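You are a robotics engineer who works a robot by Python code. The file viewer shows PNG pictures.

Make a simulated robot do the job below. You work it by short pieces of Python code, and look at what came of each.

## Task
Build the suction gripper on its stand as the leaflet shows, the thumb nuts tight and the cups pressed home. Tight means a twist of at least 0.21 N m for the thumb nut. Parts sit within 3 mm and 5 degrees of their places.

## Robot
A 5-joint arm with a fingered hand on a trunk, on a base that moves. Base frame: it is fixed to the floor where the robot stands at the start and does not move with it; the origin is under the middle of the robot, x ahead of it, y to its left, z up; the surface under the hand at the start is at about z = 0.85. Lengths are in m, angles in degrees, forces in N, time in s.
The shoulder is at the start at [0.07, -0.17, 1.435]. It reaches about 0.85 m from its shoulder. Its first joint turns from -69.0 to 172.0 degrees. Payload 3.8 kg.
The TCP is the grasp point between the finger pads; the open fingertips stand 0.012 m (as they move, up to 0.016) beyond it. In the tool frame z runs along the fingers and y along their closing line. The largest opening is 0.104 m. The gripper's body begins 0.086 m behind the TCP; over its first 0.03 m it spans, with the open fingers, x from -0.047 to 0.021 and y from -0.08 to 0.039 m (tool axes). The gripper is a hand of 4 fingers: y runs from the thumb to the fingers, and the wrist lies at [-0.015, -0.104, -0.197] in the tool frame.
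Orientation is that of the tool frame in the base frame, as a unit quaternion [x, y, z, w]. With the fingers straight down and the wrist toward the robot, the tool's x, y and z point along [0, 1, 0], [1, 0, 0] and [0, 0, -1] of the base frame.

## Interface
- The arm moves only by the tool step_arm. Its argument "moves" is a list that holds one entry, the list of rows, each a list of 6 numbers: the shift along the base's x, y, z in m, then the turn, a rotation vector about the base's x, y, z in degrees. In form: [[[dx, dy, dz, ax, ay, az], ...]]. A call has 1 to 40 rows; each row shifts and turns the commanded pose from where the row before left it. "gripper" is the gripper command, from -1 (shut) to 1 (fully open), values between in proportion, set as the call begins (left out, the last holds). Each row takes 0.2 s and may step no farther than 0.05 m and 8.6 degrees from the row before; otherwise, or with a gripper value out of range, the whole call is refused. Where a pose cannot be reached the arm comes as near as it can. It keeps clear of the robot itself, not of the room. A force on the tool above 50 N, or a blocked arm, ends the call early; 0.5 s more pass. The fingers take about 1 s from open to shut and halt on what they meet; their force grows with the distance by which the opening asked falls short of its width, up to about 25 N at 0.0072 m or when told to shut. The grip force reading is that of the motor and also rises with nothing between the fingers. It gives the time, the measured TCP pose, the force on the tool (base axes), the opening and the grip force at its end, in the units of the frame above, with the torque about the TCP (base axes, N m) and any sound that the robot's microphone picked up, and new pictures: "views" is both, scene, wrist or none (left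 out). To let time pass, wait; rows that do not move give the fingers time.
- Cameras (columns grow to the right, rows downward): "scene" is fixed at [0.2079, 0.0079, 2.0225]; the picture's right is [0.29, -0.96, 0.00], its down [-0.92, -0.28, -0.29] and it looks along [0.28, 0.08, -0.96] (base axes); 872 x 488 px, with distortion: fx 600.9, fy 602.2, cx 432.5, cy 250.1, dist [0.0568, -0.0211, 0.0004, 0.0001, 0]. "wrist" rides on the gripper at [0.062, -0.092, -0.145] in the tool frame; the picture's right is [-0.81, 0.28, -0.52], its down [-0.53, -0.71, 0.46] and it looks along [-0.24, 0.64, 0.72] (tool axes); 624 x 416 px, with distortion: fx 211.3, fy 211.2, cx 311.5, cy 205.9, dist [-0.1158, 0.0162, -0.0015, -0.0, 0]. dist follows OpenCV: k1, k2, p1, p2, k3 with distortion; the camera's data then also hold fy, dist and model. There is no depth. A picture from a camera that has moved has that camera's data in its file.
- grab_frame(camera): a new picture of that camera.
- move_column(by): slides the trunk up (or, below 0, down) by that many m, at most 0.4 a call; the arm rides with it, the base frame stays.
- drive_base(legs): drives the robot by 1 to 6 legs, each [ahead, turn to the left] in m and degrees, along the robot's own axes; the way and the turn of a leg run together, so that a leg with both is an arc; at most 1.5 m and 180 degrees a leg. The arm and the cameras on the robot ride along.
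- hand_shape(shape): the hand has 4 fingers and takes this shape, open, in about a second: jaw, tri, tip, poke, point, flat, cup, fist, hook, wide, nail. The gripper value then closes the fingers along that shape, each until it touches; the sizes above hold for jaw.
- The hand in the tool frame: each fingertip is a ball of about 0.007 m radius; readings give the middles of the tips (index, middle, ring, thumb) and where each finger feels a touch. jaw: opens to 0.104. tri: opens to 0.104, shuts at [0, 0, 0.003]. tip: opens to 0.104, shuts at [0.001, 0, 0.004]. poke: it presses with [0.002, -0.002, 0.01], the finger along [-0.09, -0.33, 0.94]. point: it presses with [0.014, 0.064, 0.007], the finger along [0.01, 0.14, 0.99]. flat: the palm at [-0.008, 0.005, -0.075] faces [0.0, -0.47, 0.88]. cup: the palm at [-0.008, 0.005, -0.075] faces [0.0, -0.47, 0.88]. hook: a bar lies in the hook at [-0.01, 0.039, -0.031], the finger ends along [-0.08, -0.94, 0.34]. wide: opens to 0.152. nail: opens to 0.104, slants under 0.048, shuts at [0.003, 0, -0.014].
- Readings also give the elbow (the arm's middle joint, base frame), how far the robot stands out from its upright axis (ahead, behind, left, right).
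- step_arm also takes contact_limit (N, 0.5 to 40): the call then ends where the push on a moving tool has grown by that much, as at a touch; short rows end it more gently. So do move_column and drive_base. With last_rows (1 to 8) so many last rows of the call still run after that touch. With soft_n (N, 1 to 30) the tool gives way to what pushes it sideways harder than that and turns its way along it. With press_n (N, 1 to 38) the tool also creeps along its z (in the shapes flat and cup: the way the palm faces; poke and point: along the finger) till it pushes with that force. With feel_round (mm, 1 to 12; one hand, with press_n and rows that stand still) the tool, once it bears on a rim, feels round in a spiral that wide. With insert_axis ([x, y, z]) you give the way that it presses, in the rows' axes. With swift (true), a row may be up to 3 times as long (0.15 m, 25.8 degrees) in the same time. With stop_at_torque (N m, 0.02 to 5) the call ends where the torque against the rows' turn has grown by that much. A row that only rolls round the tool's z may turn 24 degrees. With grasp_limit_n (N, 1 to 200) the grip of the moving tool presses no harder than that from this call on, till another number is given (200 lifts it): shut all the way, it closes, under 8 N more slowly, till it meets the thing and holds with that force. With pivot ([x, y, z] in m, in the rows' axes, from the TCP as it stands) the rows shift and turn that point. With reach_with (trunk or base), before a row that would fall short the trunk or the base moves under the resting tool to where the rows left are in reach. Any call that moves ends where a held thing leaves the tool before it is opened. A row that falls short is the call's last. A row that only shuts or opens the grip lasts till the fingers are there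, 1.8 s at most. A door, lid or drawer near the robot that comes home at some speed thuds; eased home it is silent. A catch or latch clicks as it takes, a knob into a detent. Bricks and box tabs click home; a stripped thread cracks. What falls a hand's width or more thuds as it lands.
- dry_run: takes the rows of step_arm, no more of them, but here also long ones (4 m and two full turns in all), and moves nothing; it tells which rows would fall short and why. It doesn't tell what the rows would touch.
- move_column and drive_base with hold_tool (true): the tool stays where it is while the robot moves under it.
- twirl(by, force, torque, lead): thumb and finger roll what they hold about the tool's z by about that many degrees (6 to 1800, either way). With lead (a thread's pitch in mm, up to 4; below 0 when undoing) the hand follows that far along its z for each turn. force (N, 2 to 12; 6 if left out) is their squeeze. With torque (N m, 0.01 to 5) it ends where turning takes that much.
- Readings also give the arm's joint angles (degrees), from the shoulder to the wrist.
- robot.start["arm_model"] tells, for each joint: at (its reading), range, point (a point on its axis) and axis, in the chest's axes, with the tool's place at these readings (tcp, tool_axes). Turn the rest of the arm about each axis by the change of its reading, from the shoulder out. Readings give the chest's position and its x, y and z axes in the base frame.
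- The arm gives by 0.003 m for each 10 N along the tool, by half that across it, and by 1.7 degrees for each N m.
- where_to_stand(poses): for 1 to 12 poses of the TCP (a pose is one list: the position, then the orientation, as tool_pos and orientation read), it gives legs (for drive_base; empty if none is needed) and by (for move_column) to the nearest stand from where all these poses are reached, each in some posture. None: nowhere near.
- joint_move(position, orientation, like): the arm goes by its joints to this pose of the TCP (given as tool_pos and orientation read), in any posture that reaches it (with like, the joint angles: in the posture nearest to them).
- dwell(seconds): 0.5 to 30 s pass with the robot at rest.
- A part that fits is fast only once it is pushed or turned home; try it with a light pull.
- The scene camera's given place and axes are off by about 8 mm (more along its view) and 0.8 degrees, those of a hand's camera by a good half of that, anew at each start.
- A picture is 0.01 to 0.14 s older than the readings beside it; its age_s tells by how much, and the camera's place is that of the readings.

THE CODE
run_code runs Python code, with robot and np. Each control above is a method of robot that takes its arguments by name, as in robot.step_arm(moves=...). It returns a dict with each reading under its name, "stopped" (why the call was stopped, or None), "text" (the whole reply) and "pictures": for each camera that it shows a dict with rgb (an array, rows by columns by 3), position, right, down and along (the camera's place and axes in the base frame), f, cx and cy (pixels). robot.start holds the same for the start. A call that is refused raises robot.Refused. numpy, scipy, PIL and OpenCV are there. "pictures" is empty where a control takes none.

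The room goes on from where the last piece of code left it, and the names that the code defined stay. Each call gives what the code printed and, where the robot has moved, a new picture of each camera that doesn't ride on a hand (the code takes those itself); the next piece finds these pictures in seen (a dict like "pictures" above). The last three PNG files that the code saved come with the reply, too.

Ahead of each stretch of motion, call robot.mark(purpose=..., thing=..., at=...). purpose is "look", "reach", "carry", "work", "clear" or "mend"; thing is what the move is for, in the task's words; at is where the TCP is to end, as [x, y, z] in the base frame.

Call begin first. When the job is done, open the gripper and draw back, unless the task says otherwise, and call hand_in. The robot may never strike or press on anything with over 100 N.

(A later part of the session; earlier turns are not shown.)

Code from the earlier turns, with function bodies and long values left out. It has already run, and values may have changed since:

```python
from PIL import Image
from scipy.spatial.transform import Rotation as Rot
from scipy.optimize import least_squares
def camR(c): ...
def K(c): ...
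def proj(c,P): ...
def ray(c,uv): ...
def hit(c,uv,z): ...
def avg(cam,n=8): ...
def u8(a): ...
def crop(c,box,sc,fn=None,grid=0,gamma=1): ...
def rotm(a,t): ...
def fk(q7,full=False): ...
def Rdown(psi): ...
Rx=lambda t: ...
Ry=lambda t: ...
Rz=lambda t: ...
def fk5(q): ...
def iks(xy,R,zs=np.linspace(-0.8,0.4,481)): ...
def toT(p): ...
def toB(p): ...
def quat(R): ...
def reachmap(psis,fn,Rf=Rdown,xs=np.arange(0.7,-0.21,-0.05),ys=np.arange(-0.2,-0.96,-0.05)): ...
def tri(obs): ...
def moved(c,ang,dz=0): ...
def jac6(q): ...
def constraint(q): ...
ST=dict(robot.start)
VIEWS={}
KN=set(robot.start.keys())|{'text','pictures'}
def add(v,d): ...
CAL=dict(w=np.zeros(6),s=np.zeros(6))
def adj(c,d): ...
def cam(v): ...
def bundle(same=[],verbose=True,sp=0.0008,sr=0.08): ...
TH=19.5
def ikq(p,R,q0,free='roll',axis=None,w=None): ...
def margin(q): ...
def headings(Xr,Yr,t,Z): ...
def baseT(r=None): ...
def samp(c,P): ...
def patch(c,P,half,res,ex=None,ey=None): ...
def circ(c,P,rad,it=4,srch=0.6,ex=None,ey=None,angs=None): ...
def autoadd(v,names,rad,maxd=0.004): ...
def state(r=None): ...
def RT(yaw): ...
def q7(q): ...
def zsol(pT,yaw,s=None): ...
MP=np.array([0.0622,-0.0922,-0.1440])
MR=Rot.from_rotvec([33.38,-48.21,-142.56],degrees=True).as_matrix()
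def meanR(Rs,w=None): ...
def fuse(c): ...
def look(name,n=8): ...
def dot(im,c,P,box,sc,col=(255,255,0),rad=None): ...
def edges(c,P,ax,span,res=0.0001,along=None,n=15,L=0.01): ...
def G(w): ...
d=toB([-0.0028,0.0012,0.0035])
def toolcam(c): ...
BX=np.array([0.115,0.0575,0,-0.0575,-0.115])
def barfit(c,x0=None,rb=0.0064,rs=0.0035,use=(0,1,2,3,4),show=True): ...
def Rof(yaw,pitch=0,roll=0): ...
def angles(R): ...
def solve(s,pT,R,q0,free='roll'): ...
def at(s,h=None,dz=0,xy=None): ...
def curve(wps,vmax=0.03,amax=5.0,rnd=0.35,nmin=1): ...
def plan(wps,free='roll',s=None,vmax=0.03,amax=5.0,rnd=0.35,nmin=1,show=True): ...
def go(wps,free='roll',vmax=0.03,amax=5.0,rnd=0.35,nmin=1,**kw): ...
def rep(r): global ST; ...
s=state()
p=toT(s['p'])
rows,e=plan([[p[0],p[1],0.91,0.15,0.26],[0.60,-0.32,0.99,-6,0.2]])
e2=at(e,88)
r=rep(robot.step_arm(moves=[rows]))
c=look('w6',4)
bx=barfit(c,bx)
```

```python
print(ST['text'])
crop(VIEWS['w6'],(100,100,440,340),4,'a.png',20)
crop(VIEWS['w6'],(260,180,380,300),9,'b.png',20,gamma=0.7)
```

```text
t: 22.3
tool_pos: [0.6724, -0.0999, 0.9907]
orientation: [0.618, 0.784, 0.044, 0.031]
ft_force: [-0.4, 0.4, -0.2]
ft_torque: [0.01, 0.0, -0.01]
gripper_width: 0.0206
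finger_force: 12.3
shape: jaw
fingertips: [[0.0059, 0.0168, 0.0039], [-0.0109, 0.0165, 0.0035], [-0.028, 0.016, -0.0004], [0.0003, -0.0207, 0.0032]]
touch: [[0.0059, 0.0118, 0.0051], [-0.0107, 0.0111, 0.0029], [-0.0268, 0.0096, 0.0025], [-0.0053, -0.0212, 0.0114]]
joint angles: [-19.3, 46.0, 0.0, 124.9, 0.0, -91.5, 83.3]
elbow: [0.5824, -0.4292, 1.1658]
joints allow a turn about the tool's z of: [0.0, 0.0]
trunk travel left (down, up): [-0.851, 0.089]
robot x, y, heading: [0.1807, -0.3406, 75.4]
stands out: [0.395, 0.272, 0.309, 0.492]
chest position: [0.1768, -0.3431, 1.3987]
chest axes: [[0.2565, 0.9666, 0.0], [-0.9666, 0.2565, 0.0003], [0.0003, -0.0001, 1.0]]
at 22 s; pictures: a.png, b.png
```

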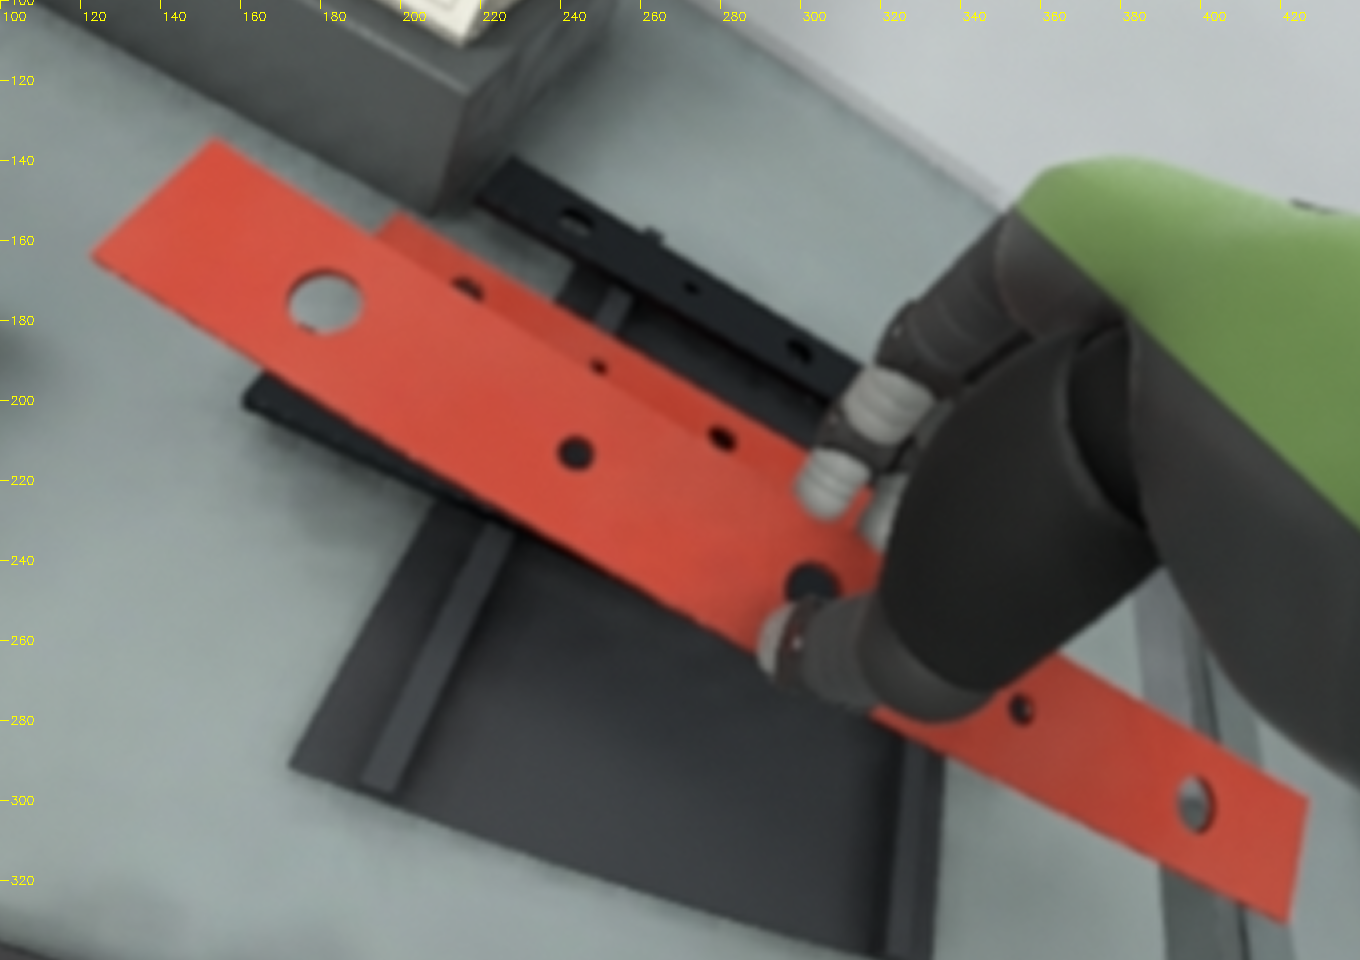

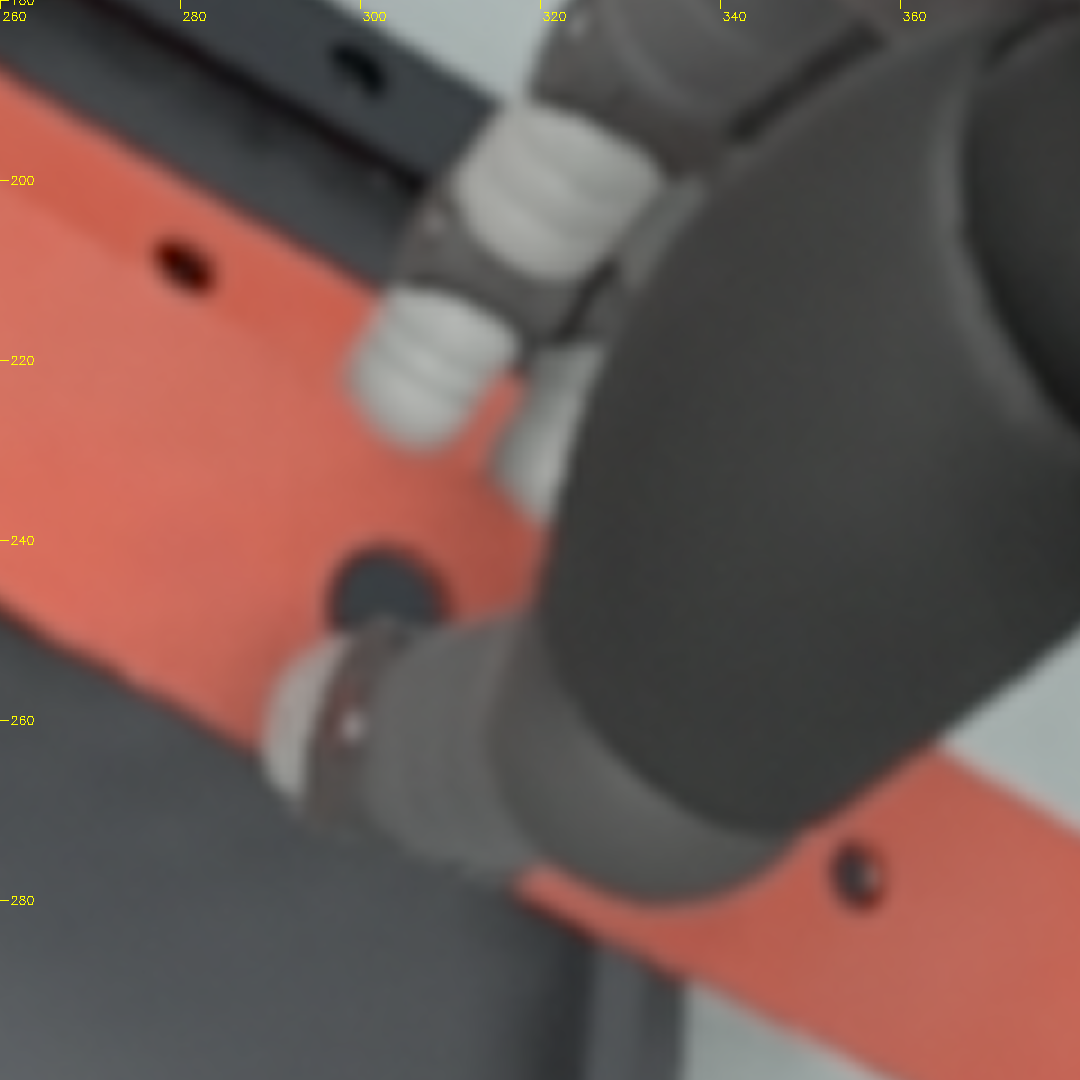

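```python
def barfit(c,x0,rb=0.0064,rs=0.0035,use=(0,1,2,3,4),show=True,init=None,ang={3:(110,330)}):
    """bar's top face in the tool frame: centre, pitch (y), yaw (z), roll (x; from the end corners if given)"""
    tc=toolcam(c); x=np.array(x0,float)[:5]; roll=x0[5] if len(x0)>5 else 0
    def pose(x): return x[:3],Rz(x[4])@Ry(x[3])@Rx(roll)
    if init is not None:
        ii=list(init); uv=np.array([init[i] for i in ii],float)
        x=least_squares(lambda x:(proj(tc,pose(x)[0]+BX[ii,None]*pose(x)[1][:,0])-uv).ravel(),x,x_scale=[1e-3]*3+[0.3,0.3]).x
    for it in range(3):
        p,R=pose(x); uv=[]; info=[]
        for i in use:
            angs=np.arange(*ang[i],8) if i in ang else None
            P,r_,e=circ(tc,p+R[:,0]*BX[i],rs if i in(1,3) else rb,ex=R[:,0],ey=R[:,1],angs=angs,srch=0.45); uv.append(proj(tc,P)); info.append((round(2e3*r_,1),round(e,2)))
        uv=np.array(uv); w=np.array([0.4 if i in ang else 1 for i in use])[:,None]
        f=lambda x:((proj(tc,pose(x)[0]+BX[list(use),None]*pose(x)[1][:,0])-uv)*w).ravel()
        s=least_squares(f,x,x_scale=[1e-3]*3+[0.3,0.3],loss='soft_l1',f_scale=0.2); x=s.x
    p,R=pose(x)
    # roll from the far edge and the near edge of the top face
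    ed=[]
    for sx in(0.135,0.09,-0.135):
        for sy in(0.017,-0.017):
            t=np.linspace(-0.004,0.004,81); Gd=p+R[:,0]*(sx+np.linspace(-0.008,0.008,9))[None,:,None]+R[:,1]*(sy+t)[:,None,None]
            g=np.linalg.norm(np.gradient(samp(tc,Gd).mean(1),axis=0),axis=1); ed.append(round(t[g.argmax()]*1e3,1))
    if show: print('bar in tool mm',(x[:3]*1e3).round(2),'pitch %.2f yaw %.2f'%(x[3],x[4]),'res',s.fun.round(2),np.array(info).tolist(),'edges',np.array(ed))
    return np.r_[x,roll]
ini={0:(181.4,175.4),1:(244,213.2),2:(302.8,247),3:(355.3,277.3),4:(398.8,301)}
for ro in(-10,-15,-20): bx=barfit(VIEWS['w6'],[0,-0.004,0.007,0,2,ro],init=ini,ang={2:(-10,190)})
r=rep(robot.dwell(seconds=1.5)); c=look('w7',8); bx=barfit(c,bx,ang={2:(-10,190)})
```

```text
bar in tool mm [ 0.41 -4.42  6.73] pitch -3.00 yaw 1.21 res [-0.03 -0.12  0.09  0.36 -0.05 -0.02 -0.18 -0.14  0.12  0.05] [[12.8, 0.1], [7.2, 0.03], [13.3, 0.06], [7.2, 0.06], [13.6, 0.09]] edges [ 0.8 -0.5  0.9 -0.7 -0.3 -0.4]
bar in tool mm [ 0.45 -4.48  6.71] pitch -3.06 yaw 1.25 res [ 0.   -0.14  0.03  0.37 -0.01 -0.   -0.19 -0.06  0.12 -0.01] [[12.6, 0.21], [7.1, 0.04], [13.1, 0.06], [7.1, 0.08], [13.2, 0.19]] edges [ 0.1 -0.2  0.3 -0.4 -0.9  0. ]
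bar in tool mm [ 0.5  -4.27  6.98] pitch -3.29 yaw 1.50 res [-0.03 -0.09  0.1   0.21 -0.01 -0.03 -0.26 -0.1   0.13  0.04] [[12.3, 0.21], [7.1, 0.06], [12.9, 0.07], [7.0, 0.15], [12.7, 0.3]] edges [-0.5 -0.4 -0.3 -0.4 -1.2  0.4]
t23.8 P [ 600.3 -319.1  990.1] ypr [-5.91  0.31 -6.17] F [ 0.4 -0.8 -0.5] M [-0.    0.02  0.  ] w 20.6 gf 11.6 h 55.6 Z 1.399  {'mean force': [0.11, 0.19, -0.5], 'touch': [[5.8, 12.4, 4.6], [-11.4, 10.8, 4.1], [-27.8, 10.0, 2.0], [-3.8, -20.9, 10.9]]}
bar in tool mm [ 0.91 -4.6   6.45] pitch -2.84 yaw 1.87 res [ 0.14 -0.35 -0.16  0.37 -0.01  0.15 -0.09  0.14  0.12 -0.42] [[12.5, 0.22], [7.0, 0.08], [12.8, 0.11], [7.0, 0.14], [12.3, 0.28]] edges [-0.2  0.  -0.2  0.1 -1.1  0.6]
at 24 s; pictures: scene
```

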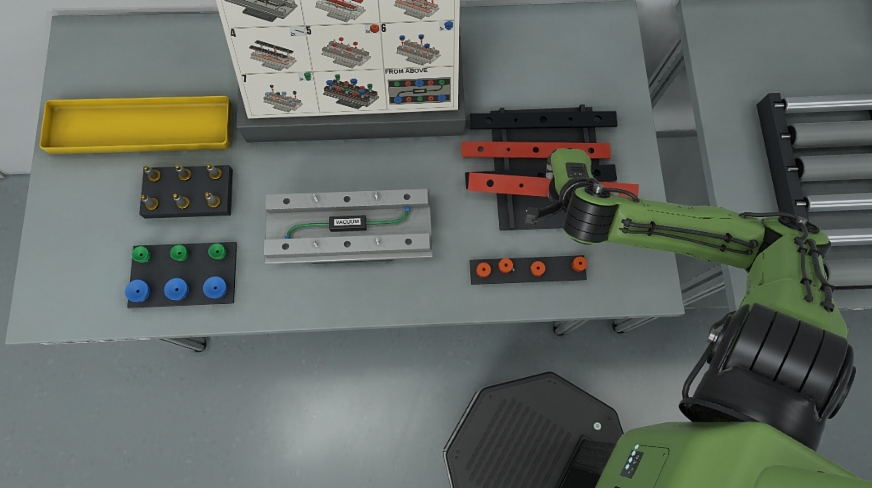

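```python
a=crop(VIEWS['w6'],(100,100,440,340),4).astype(float); b=crop(VIEWS['w7'],(100,100,440,340),4).astype(float)
Image.fromarray(u8(128+(b-a*b.mean()/a.mean())*3)).save('a.png')
for v in('w6','w7'): barfit(VIEWS[v],[0.0005,-0.0045,0.0067,-3,1.3,-15],ang={2:(-10,190)})
```

```text
bar in tool mm [ 0.45 -4.48  6.71] pitch -3.06 yaw 1.25 res [ 0.   -0.14  0.03  0.37 -0.01 -0.   -0.19 -0.06  0.12 -0.01] [[12.6, 0.21], [7.1, 0.04], [13.1, 0.06], [7.1, 0.08], [13.2, 0.19]] edges [ 0.1 -0.2  0.3 -0.4 -0.9  0. ]
bar in tool mm [ 0.79 -4.4   6.64] pitch -2.77 yaw 1.75 res [ 0.05 -0.2  -0.04  0.43 -0.02  0.13 -0.11 -0.06  0.1  -0.04] [[12.7, 0.16], [7.1, 0.05], [12.9, 0.12], [7.1, 0.08], [13.2, 0.23]] edges [ 0.4 -0.1  0.3 -0.1 -0.8  0.1]
at 24 s; pictures: a.png
```

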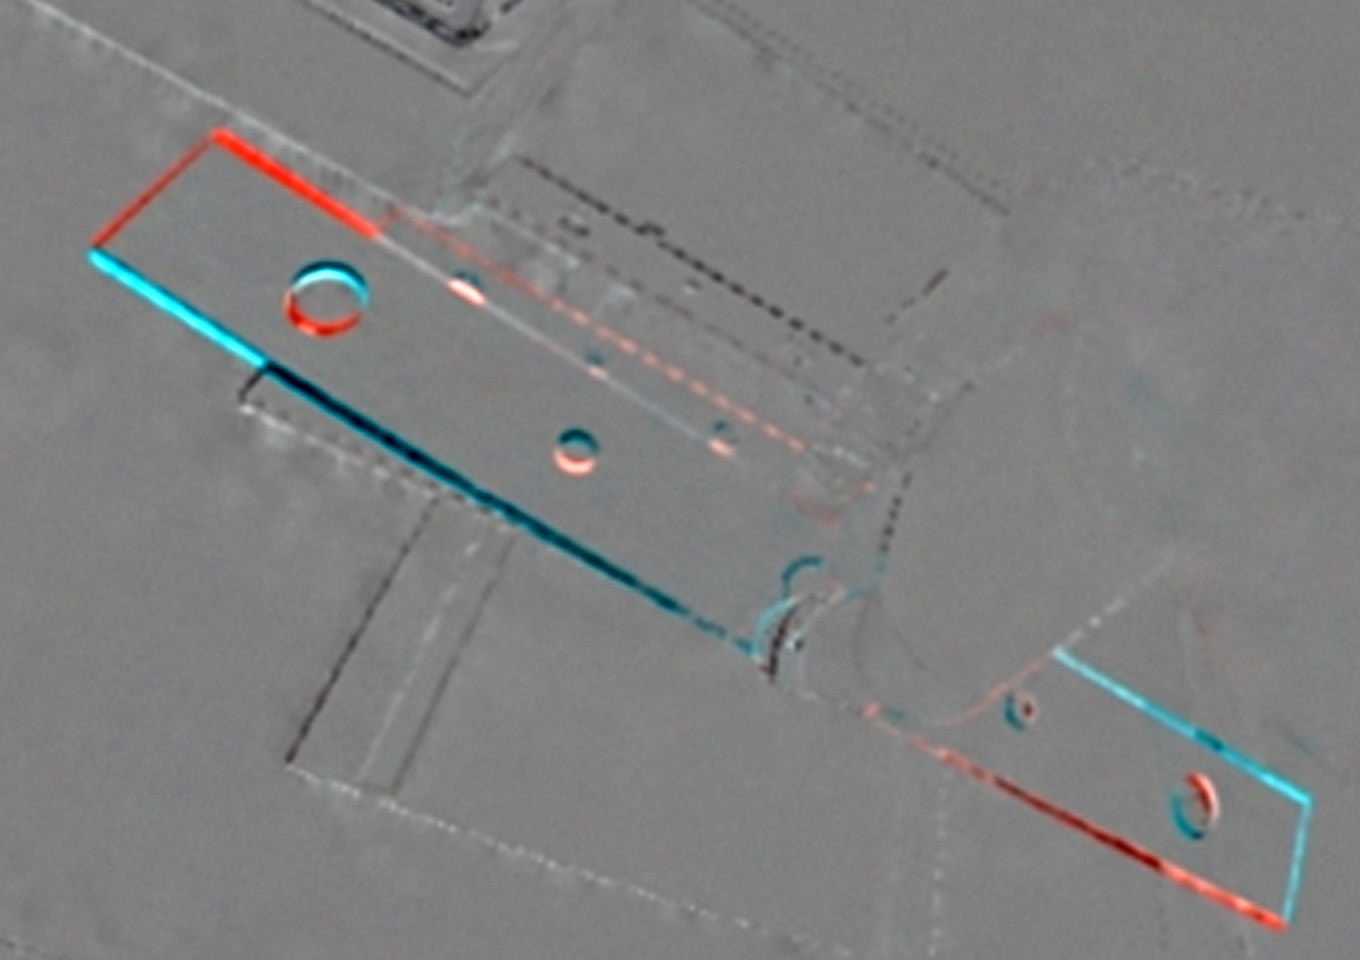

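```python
robot.mark(purpose='mend',thing='first red bar (slipped in the grip)',at=toB([0.595,-0.343,0.882]).tolist())
r=go([[0.595,-0.343,0.92,1.4,2.6],[0.595,-0.343,0.889,1.4,2.6]])
r=rep(robot.move_column(by=-0.008,contact_limit=1.5))
c=look('w8',6); crop(c,(100,100,440,340),4,'a.png',20)
```

```text
plan 6 rows, end ypr [ 1.4   2.6  -1.22] q [-26.  42. 110. -66.  81.] margin 20 max step 0.024 2.7
t25.5 P [ 594.6 -344.3  889. ] ypr [ 1.15  2.43 -1.1 ] F [ 0.  -0.9  0.4] M [-0.01 -0.04 -0.01] w 20.6 gf 12.1 h 55.6 Z 1.399  {'touch': [[5.7, 12.3, 4.7], [-11.1, 10.6, 3.1], [-27.5, 10.0, 1.5], [-3.7, -20.4, 10.4]]}
t26.8 P [ 595.7 -343.1  880.7] ypr [ 1.05  2.41 -1.2 ] F [ 0.5 -1.1 -1.2] M [ 0.   -0.02  0.03] w 20.5 gf 12.0 h 55.6 Z 1.391  {'touch': [[5.8, 11.8, 5.2], [-11.2, 11.3, 3.9], None, [-1.8, -20.7, 10.8]]}
at 27 s; pictures: scene, a.png
```

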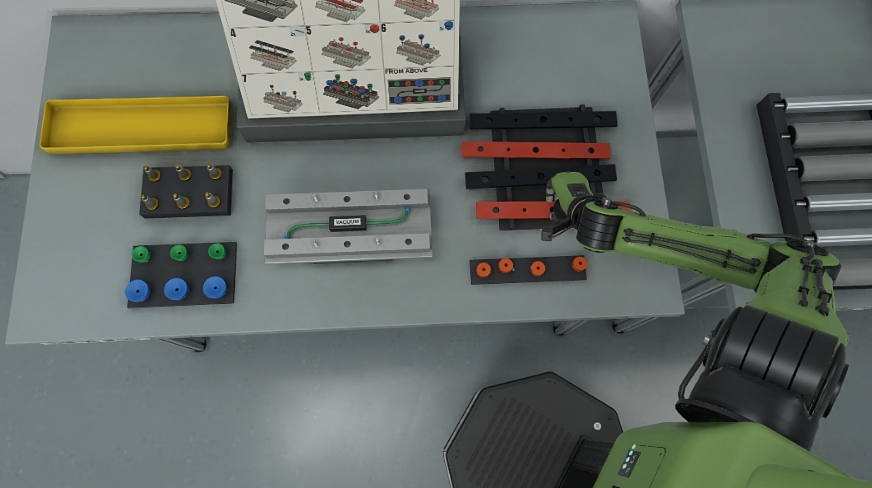

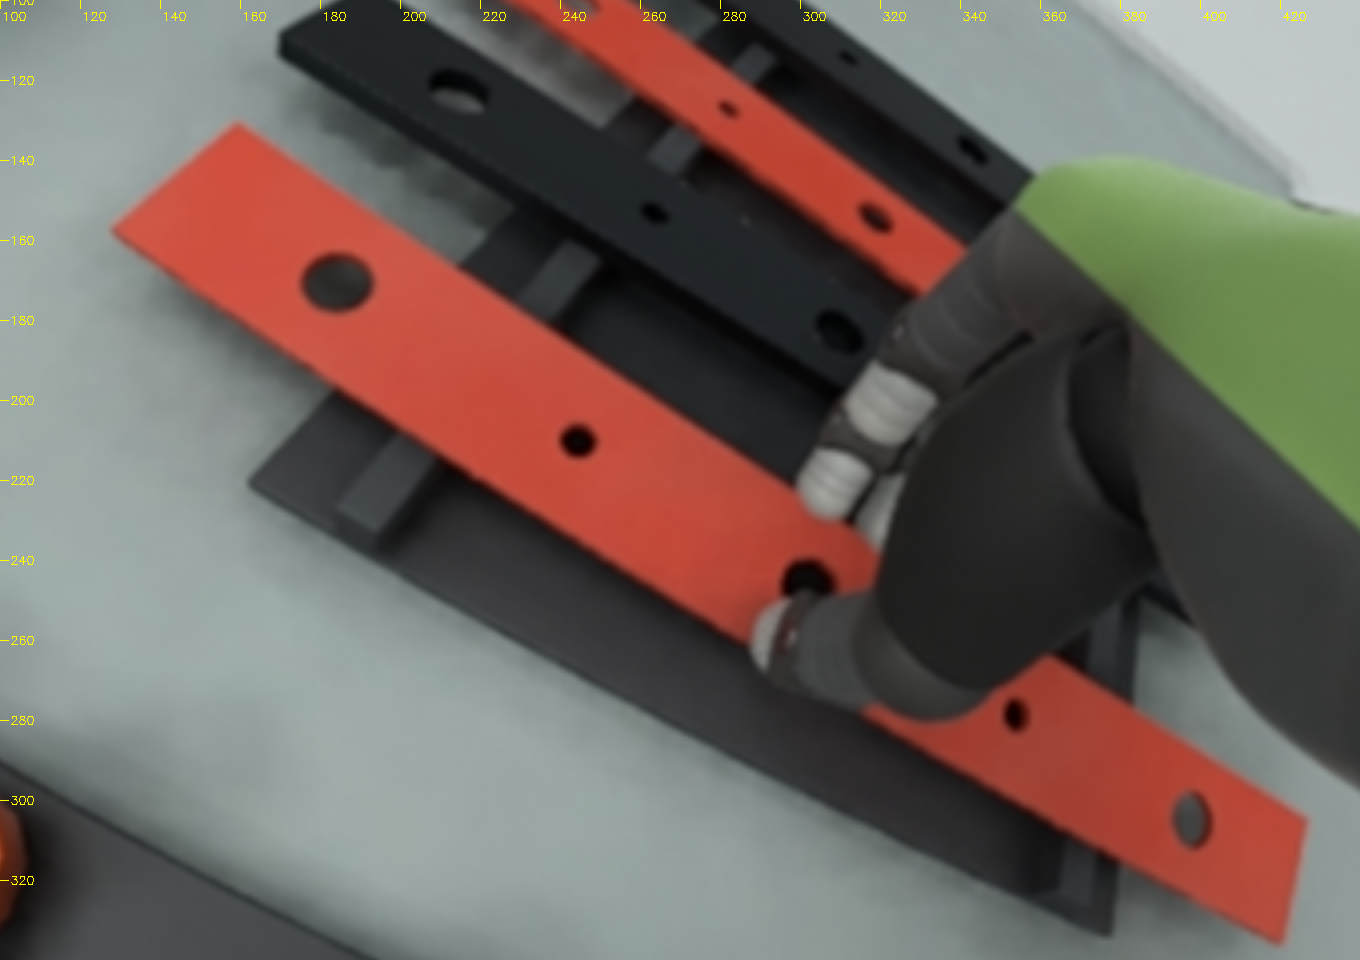

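```python
r=rep(robot.step_arm(moves=[[[0,0,-0.0015,0,0,0],[0]*6,[0]*6]],gripper=G(0.045)))
r=go([[0.594,-0.343,0.903,-0.5,0]])
r=rep(robot.hand_shape(shape='nail')); print(r['fingertips'])
r=rep(robot.step_arm(moves=[[[0]*6]],gripper=G(0.045))); print(r['fingertips'])
c=look('w9',8); crop(c,(100,100,440,340),4,'a.png',20); crop(c,(260,160,380,320),7,'b.png',20,gamma=0.7)
```

```text
t27.9 P [ 594.2 -342.5  880.1] ypr [ 1.14  2.46 -1.12] F [ 0.2  0.  -0.5] M [0.02 0.   0.02] w 42.4 gf 0.1 h 55.6 Z 1.391  {'mean force': [0.19, 0.36, 0.16]}
plan 3 rows, end ypr [-0.5   0.   -1.92] q [-25.  43. 114. -74.  80.] margin 30 max step 0.011 1.5
t29.1 P [ 594.7 -344.1  903.3] ypr [-0.51 -0.01 -1.97] F [0.5 0.  0. ] M [-0.01  0.03 -0.03] w 44.9 gf 0.2 h 55.6 Z 1.391  
t30.0 P [ 594.5 -344.4  903.1] ypr [-0.52  0.02 -1.95] F [ 0.5 -0.8  0.6] M [0.04 0.02 0.05] w 101.6 gf 0.2 h 55.6 Z 1.391  
[[0.0011, 0.0574, 0.0033], [-0.0096, -0.0045, -0.0433], [-0.0244, -0.0086, -0.0509], [-0.0003, -0.06, 0.002]]
t31.6 P [ 594.5 -344.4  903. ] ypr [-0.48 -0.01 -1.95] F [-0.6 -0.4  0.5] M [ 0.04 -0.04 -0.01] w 43.3 gf 0.2 h 55.6 Z 1.391  {'mean force': [0.04, -0.04, -0.31]}
[[0.0011, 0.0293, -0.0137], [-0.0089, -0.0037, -0.0468], [-0.0246, -0.0071, -0.055], [0.0008, -0.0296, -0.0139]]
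at 32 s; pictures: scene, a.png, b.png
```

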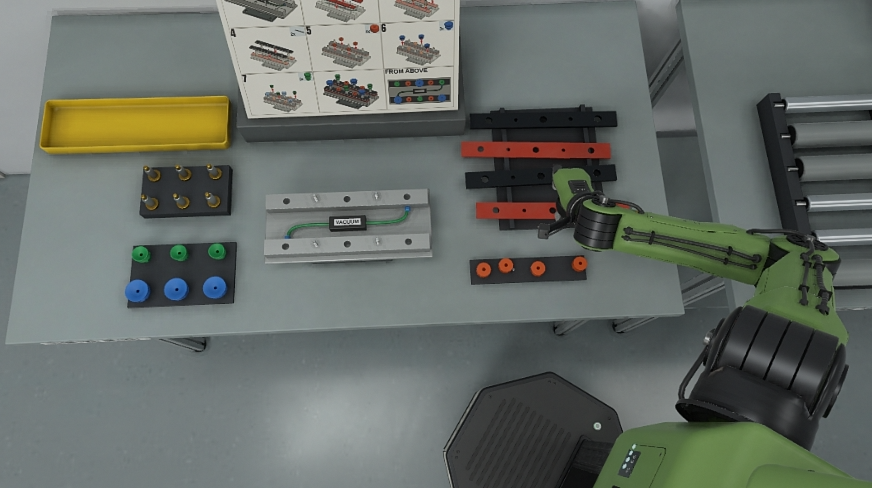

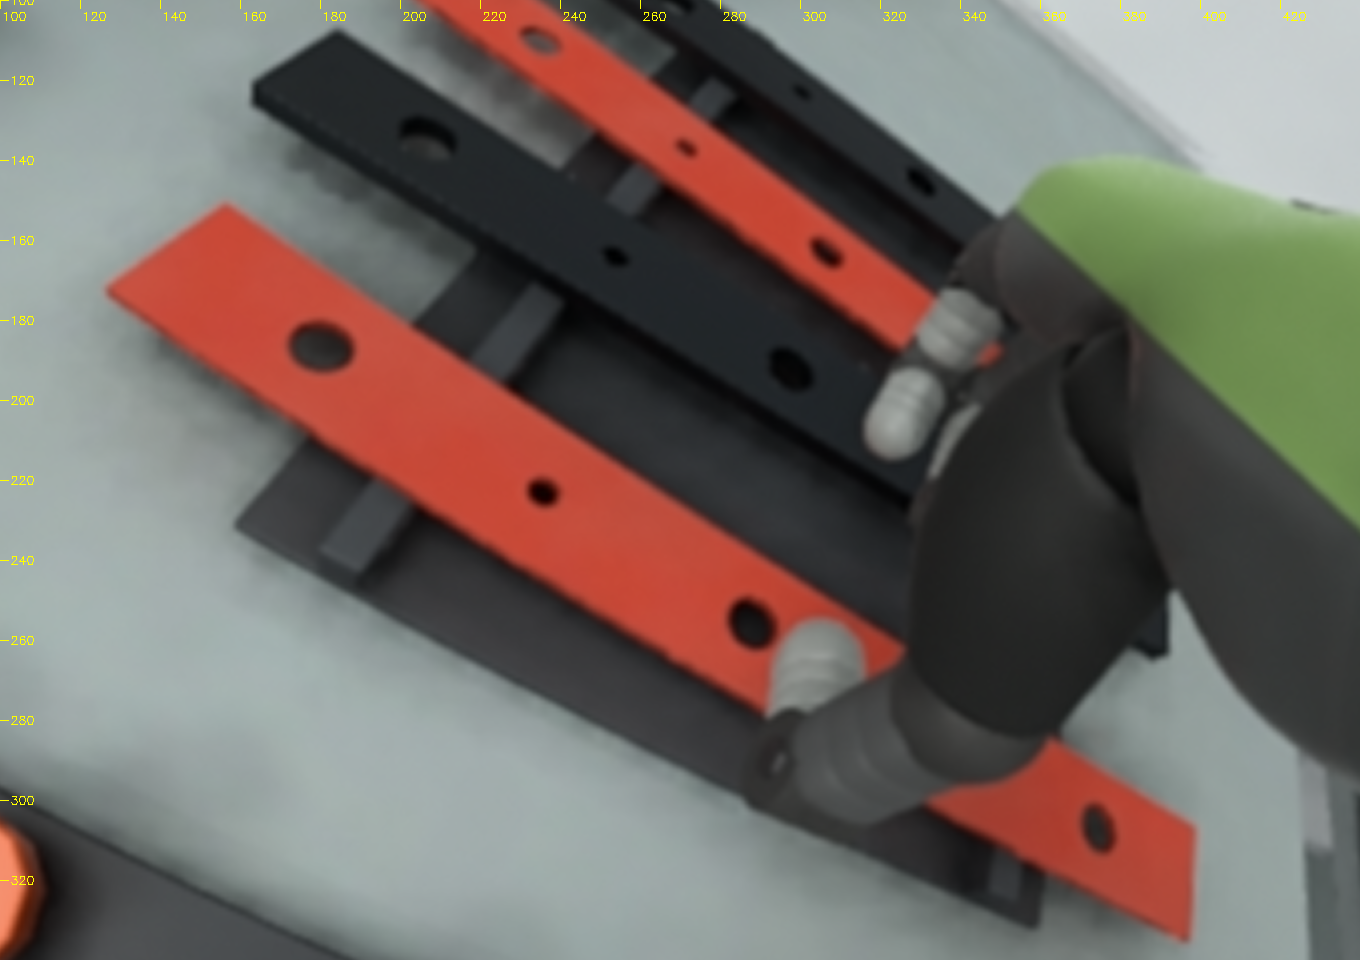

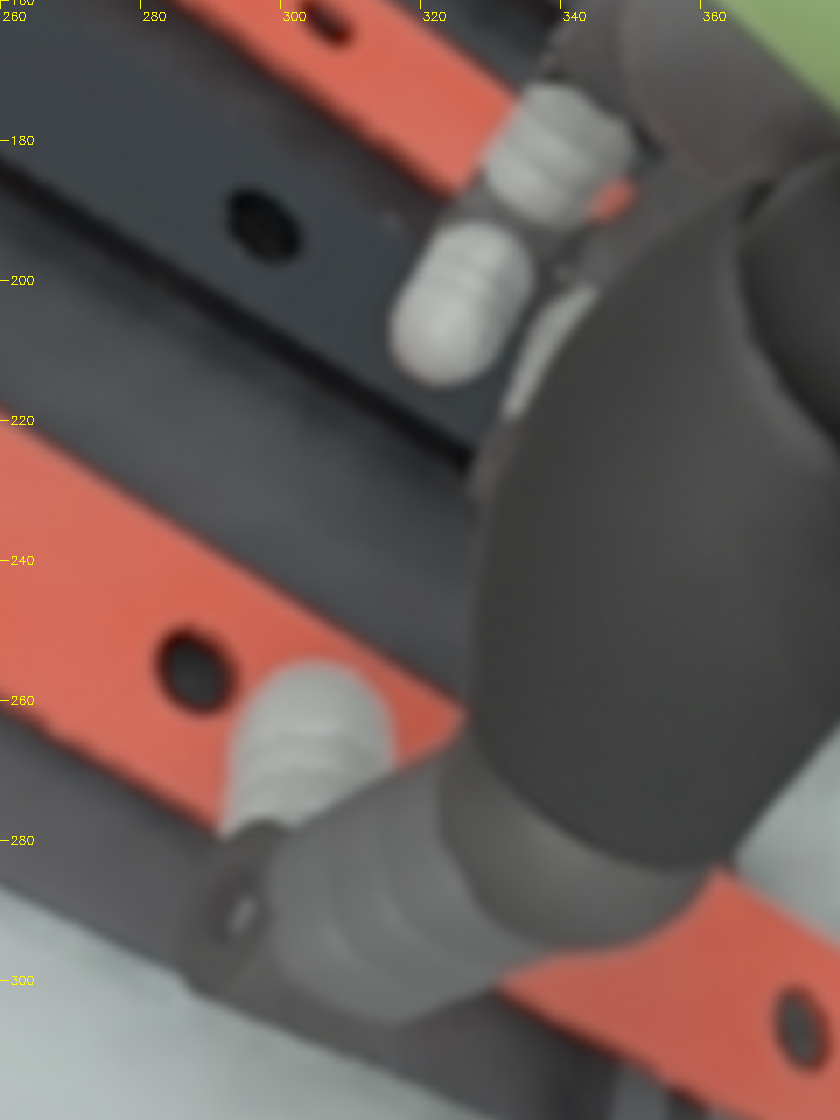

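```python
def barworld(c,P,ztop,rb=0.0064,use=(0,2,4)):
    cc=cam(c); pts=[]
    for i in use:
        Pi,r_,e=circ(cc,toB([P[0]-np.sin(np.radians(P[2]))*BX[i],P[1]+BX[i],ztop]),0.0035 if i in(1,3) else rb); pts.append(toT(Pi)); print('  ',i,(pts[-1]*1e3).round(1),round(2e3*r_,1),round(e,2))
    pts=np.array(pts); a,b=np.polyfit(BX[list(use)],pts[:,0],1); return np.array([b,np.mean(pts[:,1]-BX[list(use)]),-np.degrees(np.arcsin(a))])
c=VIEWS['w9']; print(toT(hit(cam(c),[(180.3,186.5),(287.8,255.7),(374.6,307)],0.870).T).T)
P=toT(hit(cam(c),(287.8,255.7),0.870)); B1=barworld(c,[P[0],P[1],-1],0.870); print(B1)
```

```text
[[ 0.5965 -0.2276  0.87  ]
 [ 0.5905 -0.3419  0.87  ]
 [ 0.5848 -0.4568  0.87  ]]
   0 [ 596.5 -227.6  870. ] 13.3 0.04
   2 [ 590.6 -342.3  870. ] 12.7 0.06
   4 [ 584.9 -456.8  870. ] 13.1 0.08
[ 0.5907 -0.3422 -2.9093]
at 32 s; pictures: none, as the robot has not moved
```

```python
robot.mark(purpose='reach',thing='first red bar',at=toB([0.5907,-0.343,0.8615]).tolist())
r=go([[0.5907,-0.343,0.88,-2.9,0],[0.5907,-0.343,0.8615,-2.9,0]],contact_limit=4)
r=rep(robot.step_arm(moves=[[[0]*6]],gripper=-1,grasp_limit_n=10)); print(r['fingertips'])
c=look('w10',8); crop(c,(100,80,460,340),4,'a.png',20); crop(c,(260,160,380,320),7,'b.png',20,gamma=0.7)
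```

```text
plan 4 rows, end ypr [-2.9   0.    1.64] q [-22.  37. 106. -70.  77.] margin 31 max step 0.014 2.0
t33.6 P [ 590.7 -341.6  861.5] ypr [-2.67  0.06  1.6 ] F [ 0.3 -0.4 -0.3] M [-0.01  0.01 -0.01] w 43.7 gf 0.1 h 55.6 Z 1.390  
t36.5 P [ 591.  -341.8  861.7] ypr [-2.69  0.06  1.56] F [ 0.7  0.2 -0.4] M [ 0.01 -0.01  0.  ] w 0.1 gf 9.6 h 55.6 Z 1.390  {'mean force': [0.07, -0.12, 0.37]}
[[0.0054, 0.0033, -0.0139], [-0.0081, -0.0038, -0.0496], [-0.025, -0.0069, -0.0576], [0.002, -0.0071, -0.0146]]
at 36 s; pictures: scene, a.png, b.png
```

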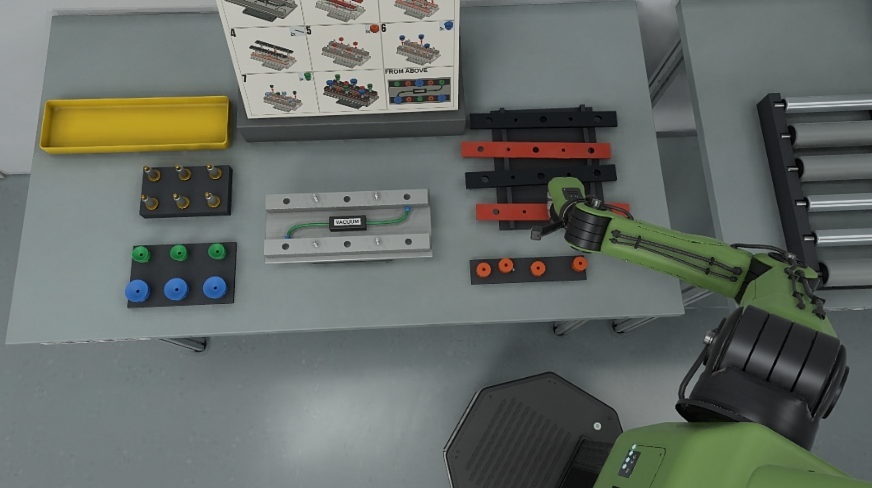

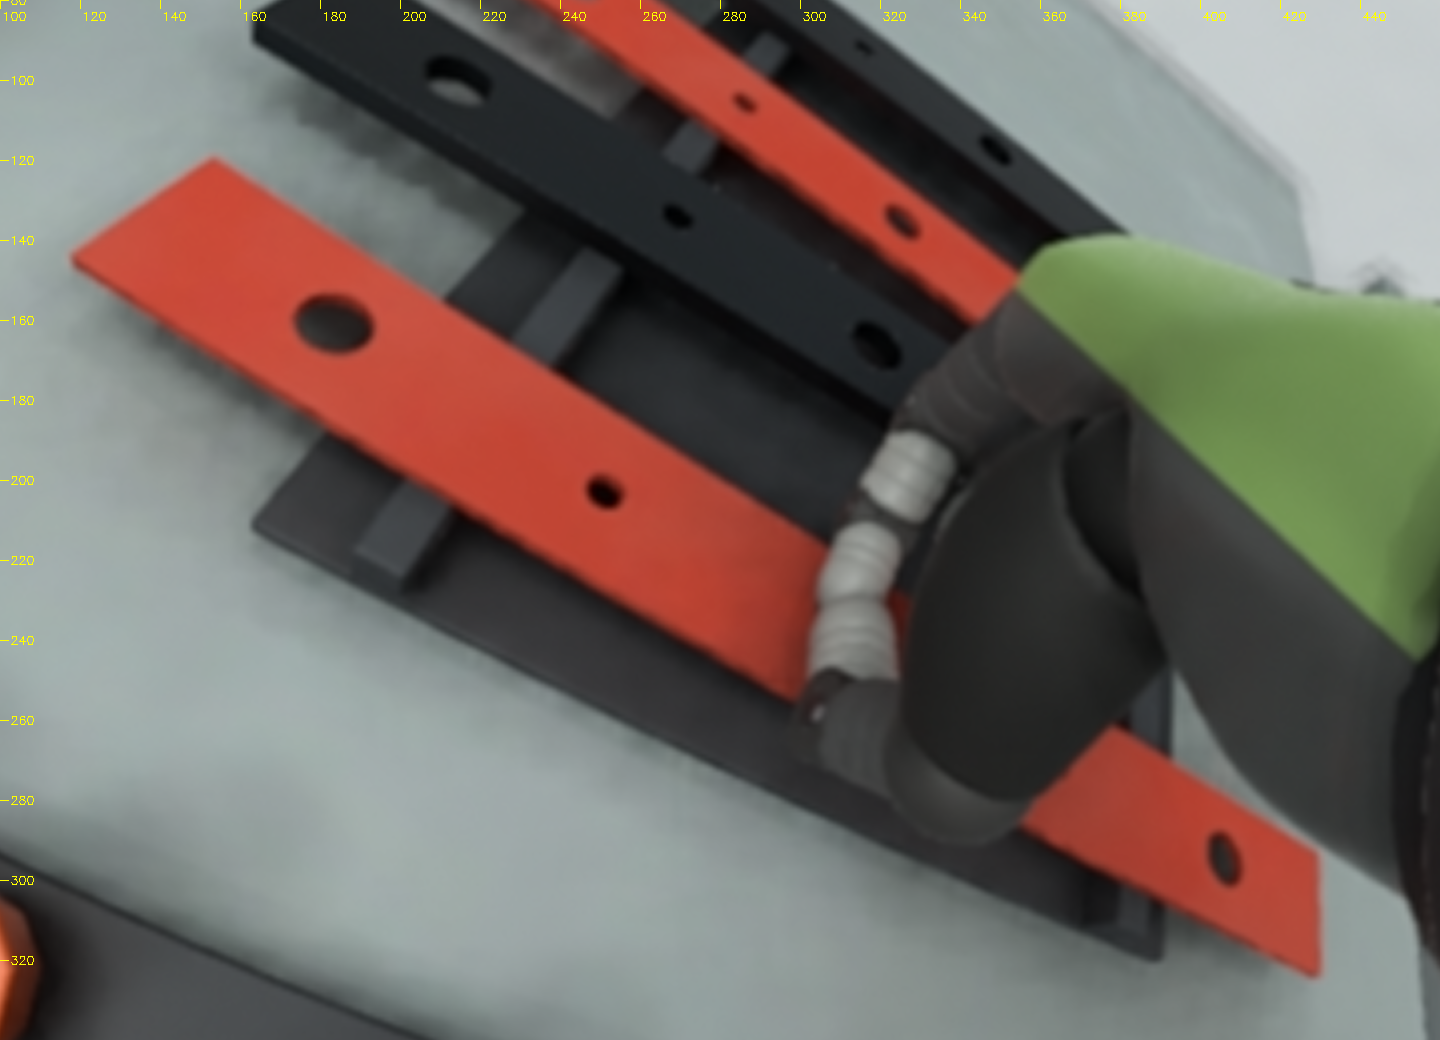

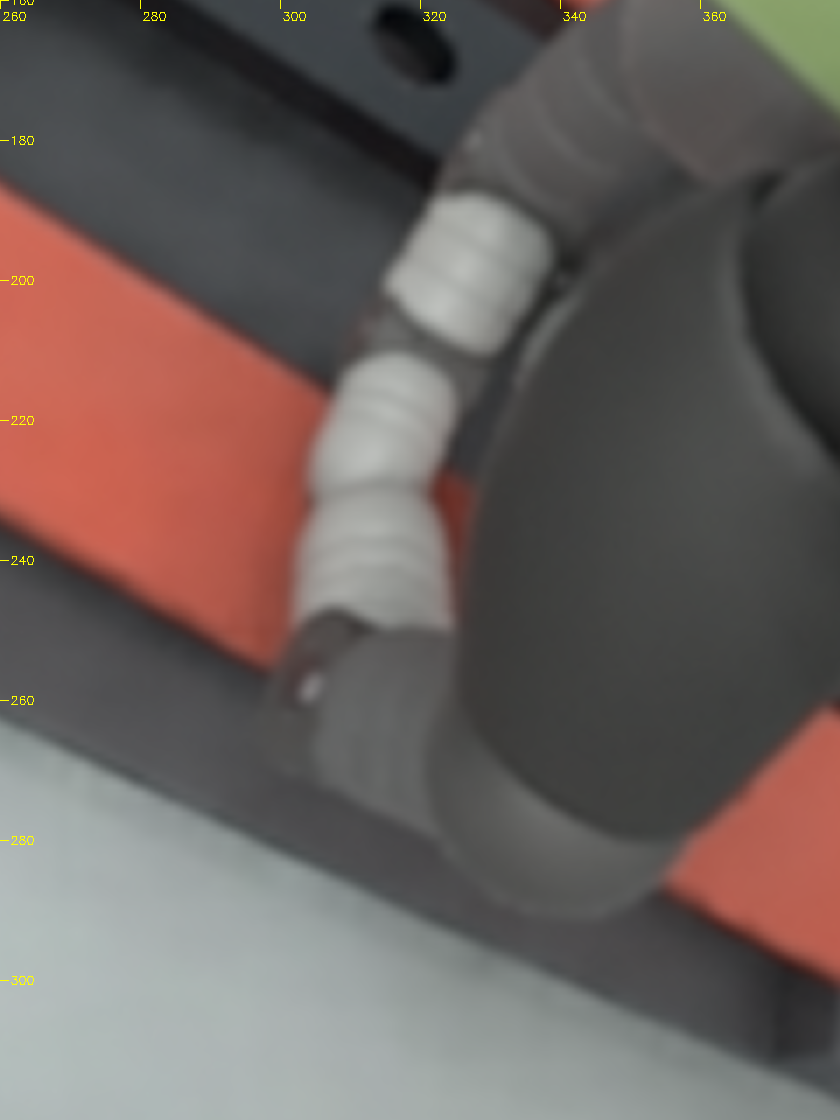

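```python
print(barworld(VIEWS['w10'],B1,0.870,use=(0,1,4)))
robot.mark(purpose='mend',thing='first red bar (pinch missed)',at=toB([0.5907,-0.342,0.8577]).tolist())
r=rep(robot.step_arm(moves=[[[0]*6]],gripper=G(0.043))); print(r['fingertips'])
r=rep(robot.move_column(by=-0.004,contact_limit=2))
r=rep(robot.step_arm(moves=[[[0]*6]],gripper=-1,grasp_limit_n=7)); print(r['fingertips'])
c=look('w10',8); crop(c,(100,80,460,340),4,'a.png',20); crop(c,(260,160,380,320),7,'b.png',20,gamma=0.7)
```

```text
0 [ 593.6 -227.6  870. ] 13.2 0.04
   1 [ 591.1 -284.5  870. ] 6.9 0.08
   4 [ 583.6 -455.6  870. ] 13.0 0.06
[ 0.5886 -0.3418 -2.5093]
t37.5 P [ 590.9 -341.8  861.2] ypr [-2.71  0.14  1.63] F [ 1.  -0.2  1.1] M [ 0.03 -0.    0.02] w 43.3 gf 0.2 h 55.6 Z 1.390  {'mean force': [0.02, -0.08, 0.0]}
[[0.0014, 0.029, -0.0142], [-0.0079, -0.0034, -0.0461], [-0.0251, -0.0069, -0.0552], [0.0009, -0.0288, -0.0151]]
t38.6 P [ 589.6 -341.5  858.2] ypr [-2.86  0.13  1.6 ] F [0.7 0.9 0. ] M [-0.03 -0.01  0.03] w 42.9 gf 0.0 h 55.6 Z 1.386  
t40.4 P [ 589.1 -340.6  858.9] ypr [-2.83  0.17  1.56] F [-3.2 -1.8  2.7] M [0.03 0.05 0.01] w 27.5 gf 7.6 h 55.6 Z 1.386  {'mean force': [-0.24, -0.22, 0.95], 'touch': [[1.6, 13.7, -9.7], None, None, [-0.2, -19.1, -7.6]]}
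[[0.0022, 0.0181, -0.0127], [-0.0082, -0.0027, -0.0539], [-0.0248, -0.0057, -0.0606], [0.0008, -0.0258, -0.0151]]
at 40 s; pictures: scene, a.png, b.png
```

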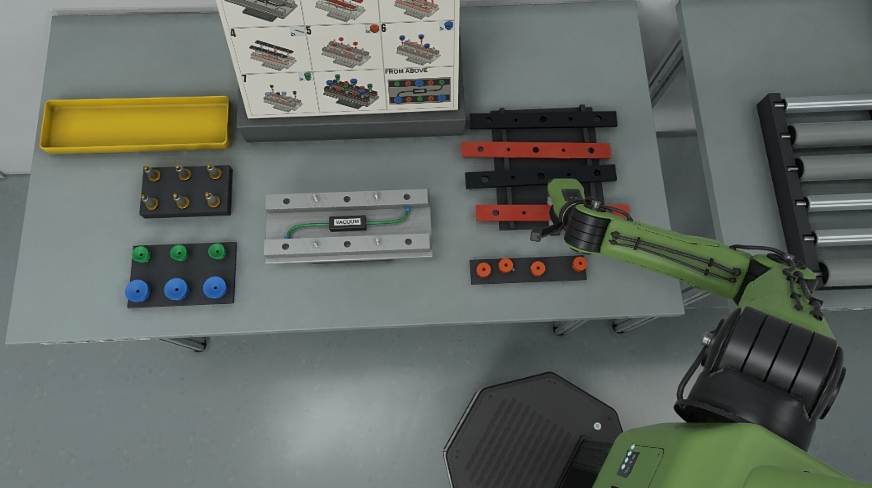

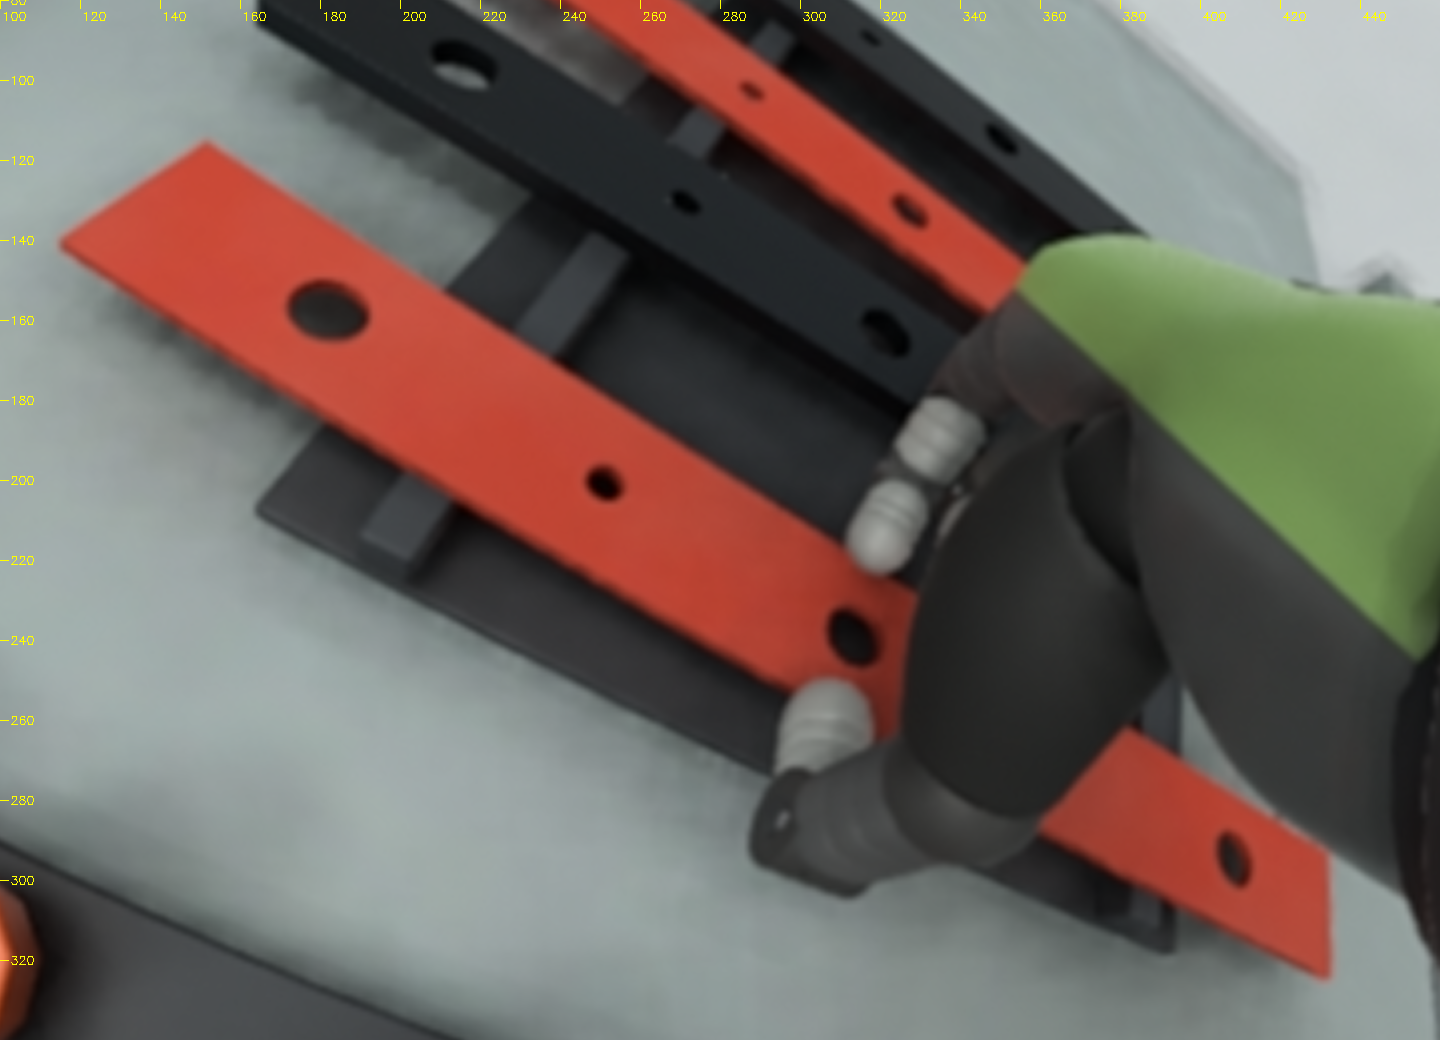

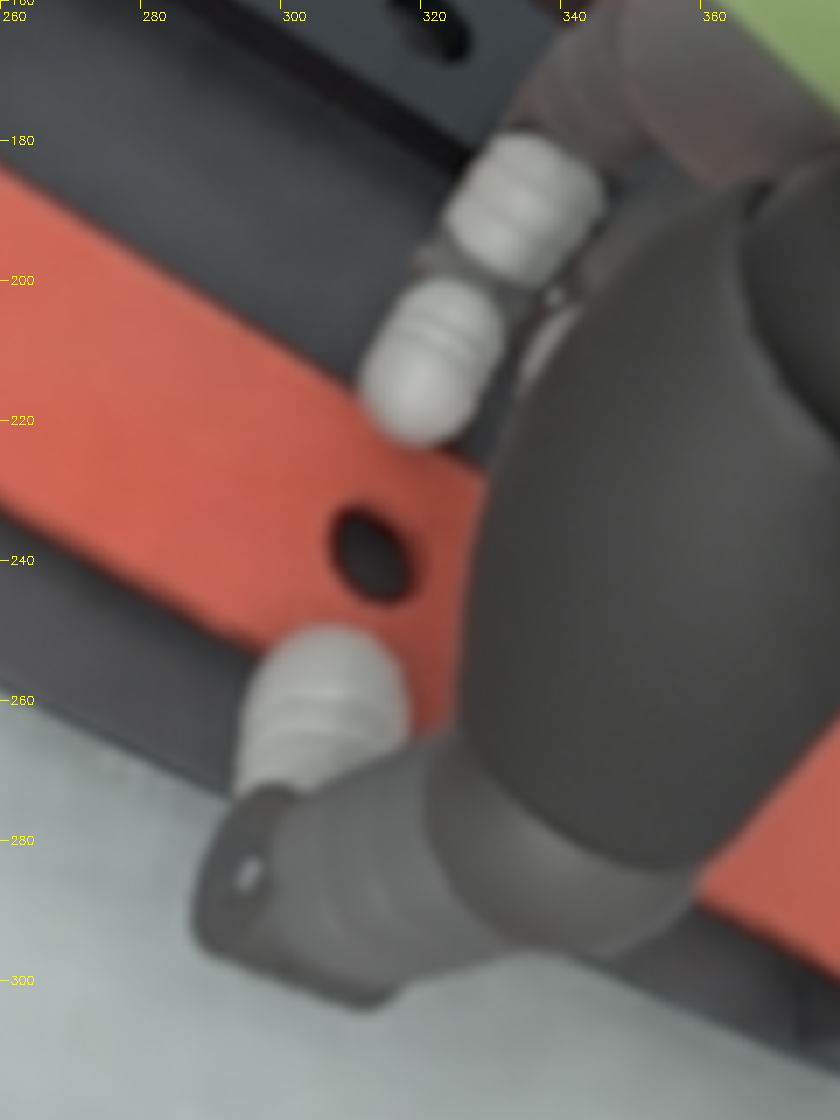

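```python
r=rep(robot.step_arm(moves=[[[0]*6]],gripper=G(0.039)))
r=rep(robot.step_arm(moves=[[[0,0,-0.002,0,0,0]]]))
r=rep(robot.step_arm(moves=[[[0]*6]],gripper=-1,grasp_limit_n=7)); print(r['fingertips'])
c=look('w10',8); crop(c,(260,160,380,320),7,'b.png',20,gamma=0.7)
bx=barfit(c,[0.001,-0.002,-0.011,0,0,0],use=(0,1,2,4),ang={})
```

```text
t41.7 P [ 590.  -342.3  857.8] ypr [-2.86  0.13  1.58] F [-0.3  0.1  0.5] M [ 0.02  0.   -0.02] w 39.8 gf 0.1 h 55.6 Z 1.386  {'mean force': [-0.5, -0.46, 1.18]}
t42.4 P [ 589.4 -342.   857. ] ypr [-2.86  0.13  1.6 ] F [ 0.5 -0.2  0.4] M [ 0.04  0.02 -0.02] w 39.7 gf 0.0 h 55.6 Z 1.386  {'touch': [None, None, None, [1.0, -22.4, -12.3]]}
t43.9 P [ 589.2 -342.6  856.6] ypr [-2.87  0.09  1.63] F [-1.2  0.1  1.4] M [-0.    0.02 -0.01] w 27.4 gf 4.3 h 55.6 Z 1.386  {'mean force': [-0.52, -0.22, 1.22], 'touch': [[1.8, 13.9, -12.1], None, None, [1.0, -20.2, -11.2]]}
[[0.002, 0.0179, -0.0131], [-0.0083, -0.0026, -0.0535], [-0.0254, -0.0067, -0.0619], [0.0029, -0.0254, -0.0154]]
bar in tool mm [  1.57  -2.43 -11.77] pitch -0.19 yaw -0.37 res [-0.03  0.08 -0.03  0.    0.16 -0.31 -0.07  0.12] [[13.4, 0.07], [7.0, 0.06], [12.6, 0.13], [13.2, 0.1]] edges [ 0.3 -1.5  0.9 -1.8  1.3 -1.7]
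at 44 s; pictures: scene, b.png
```

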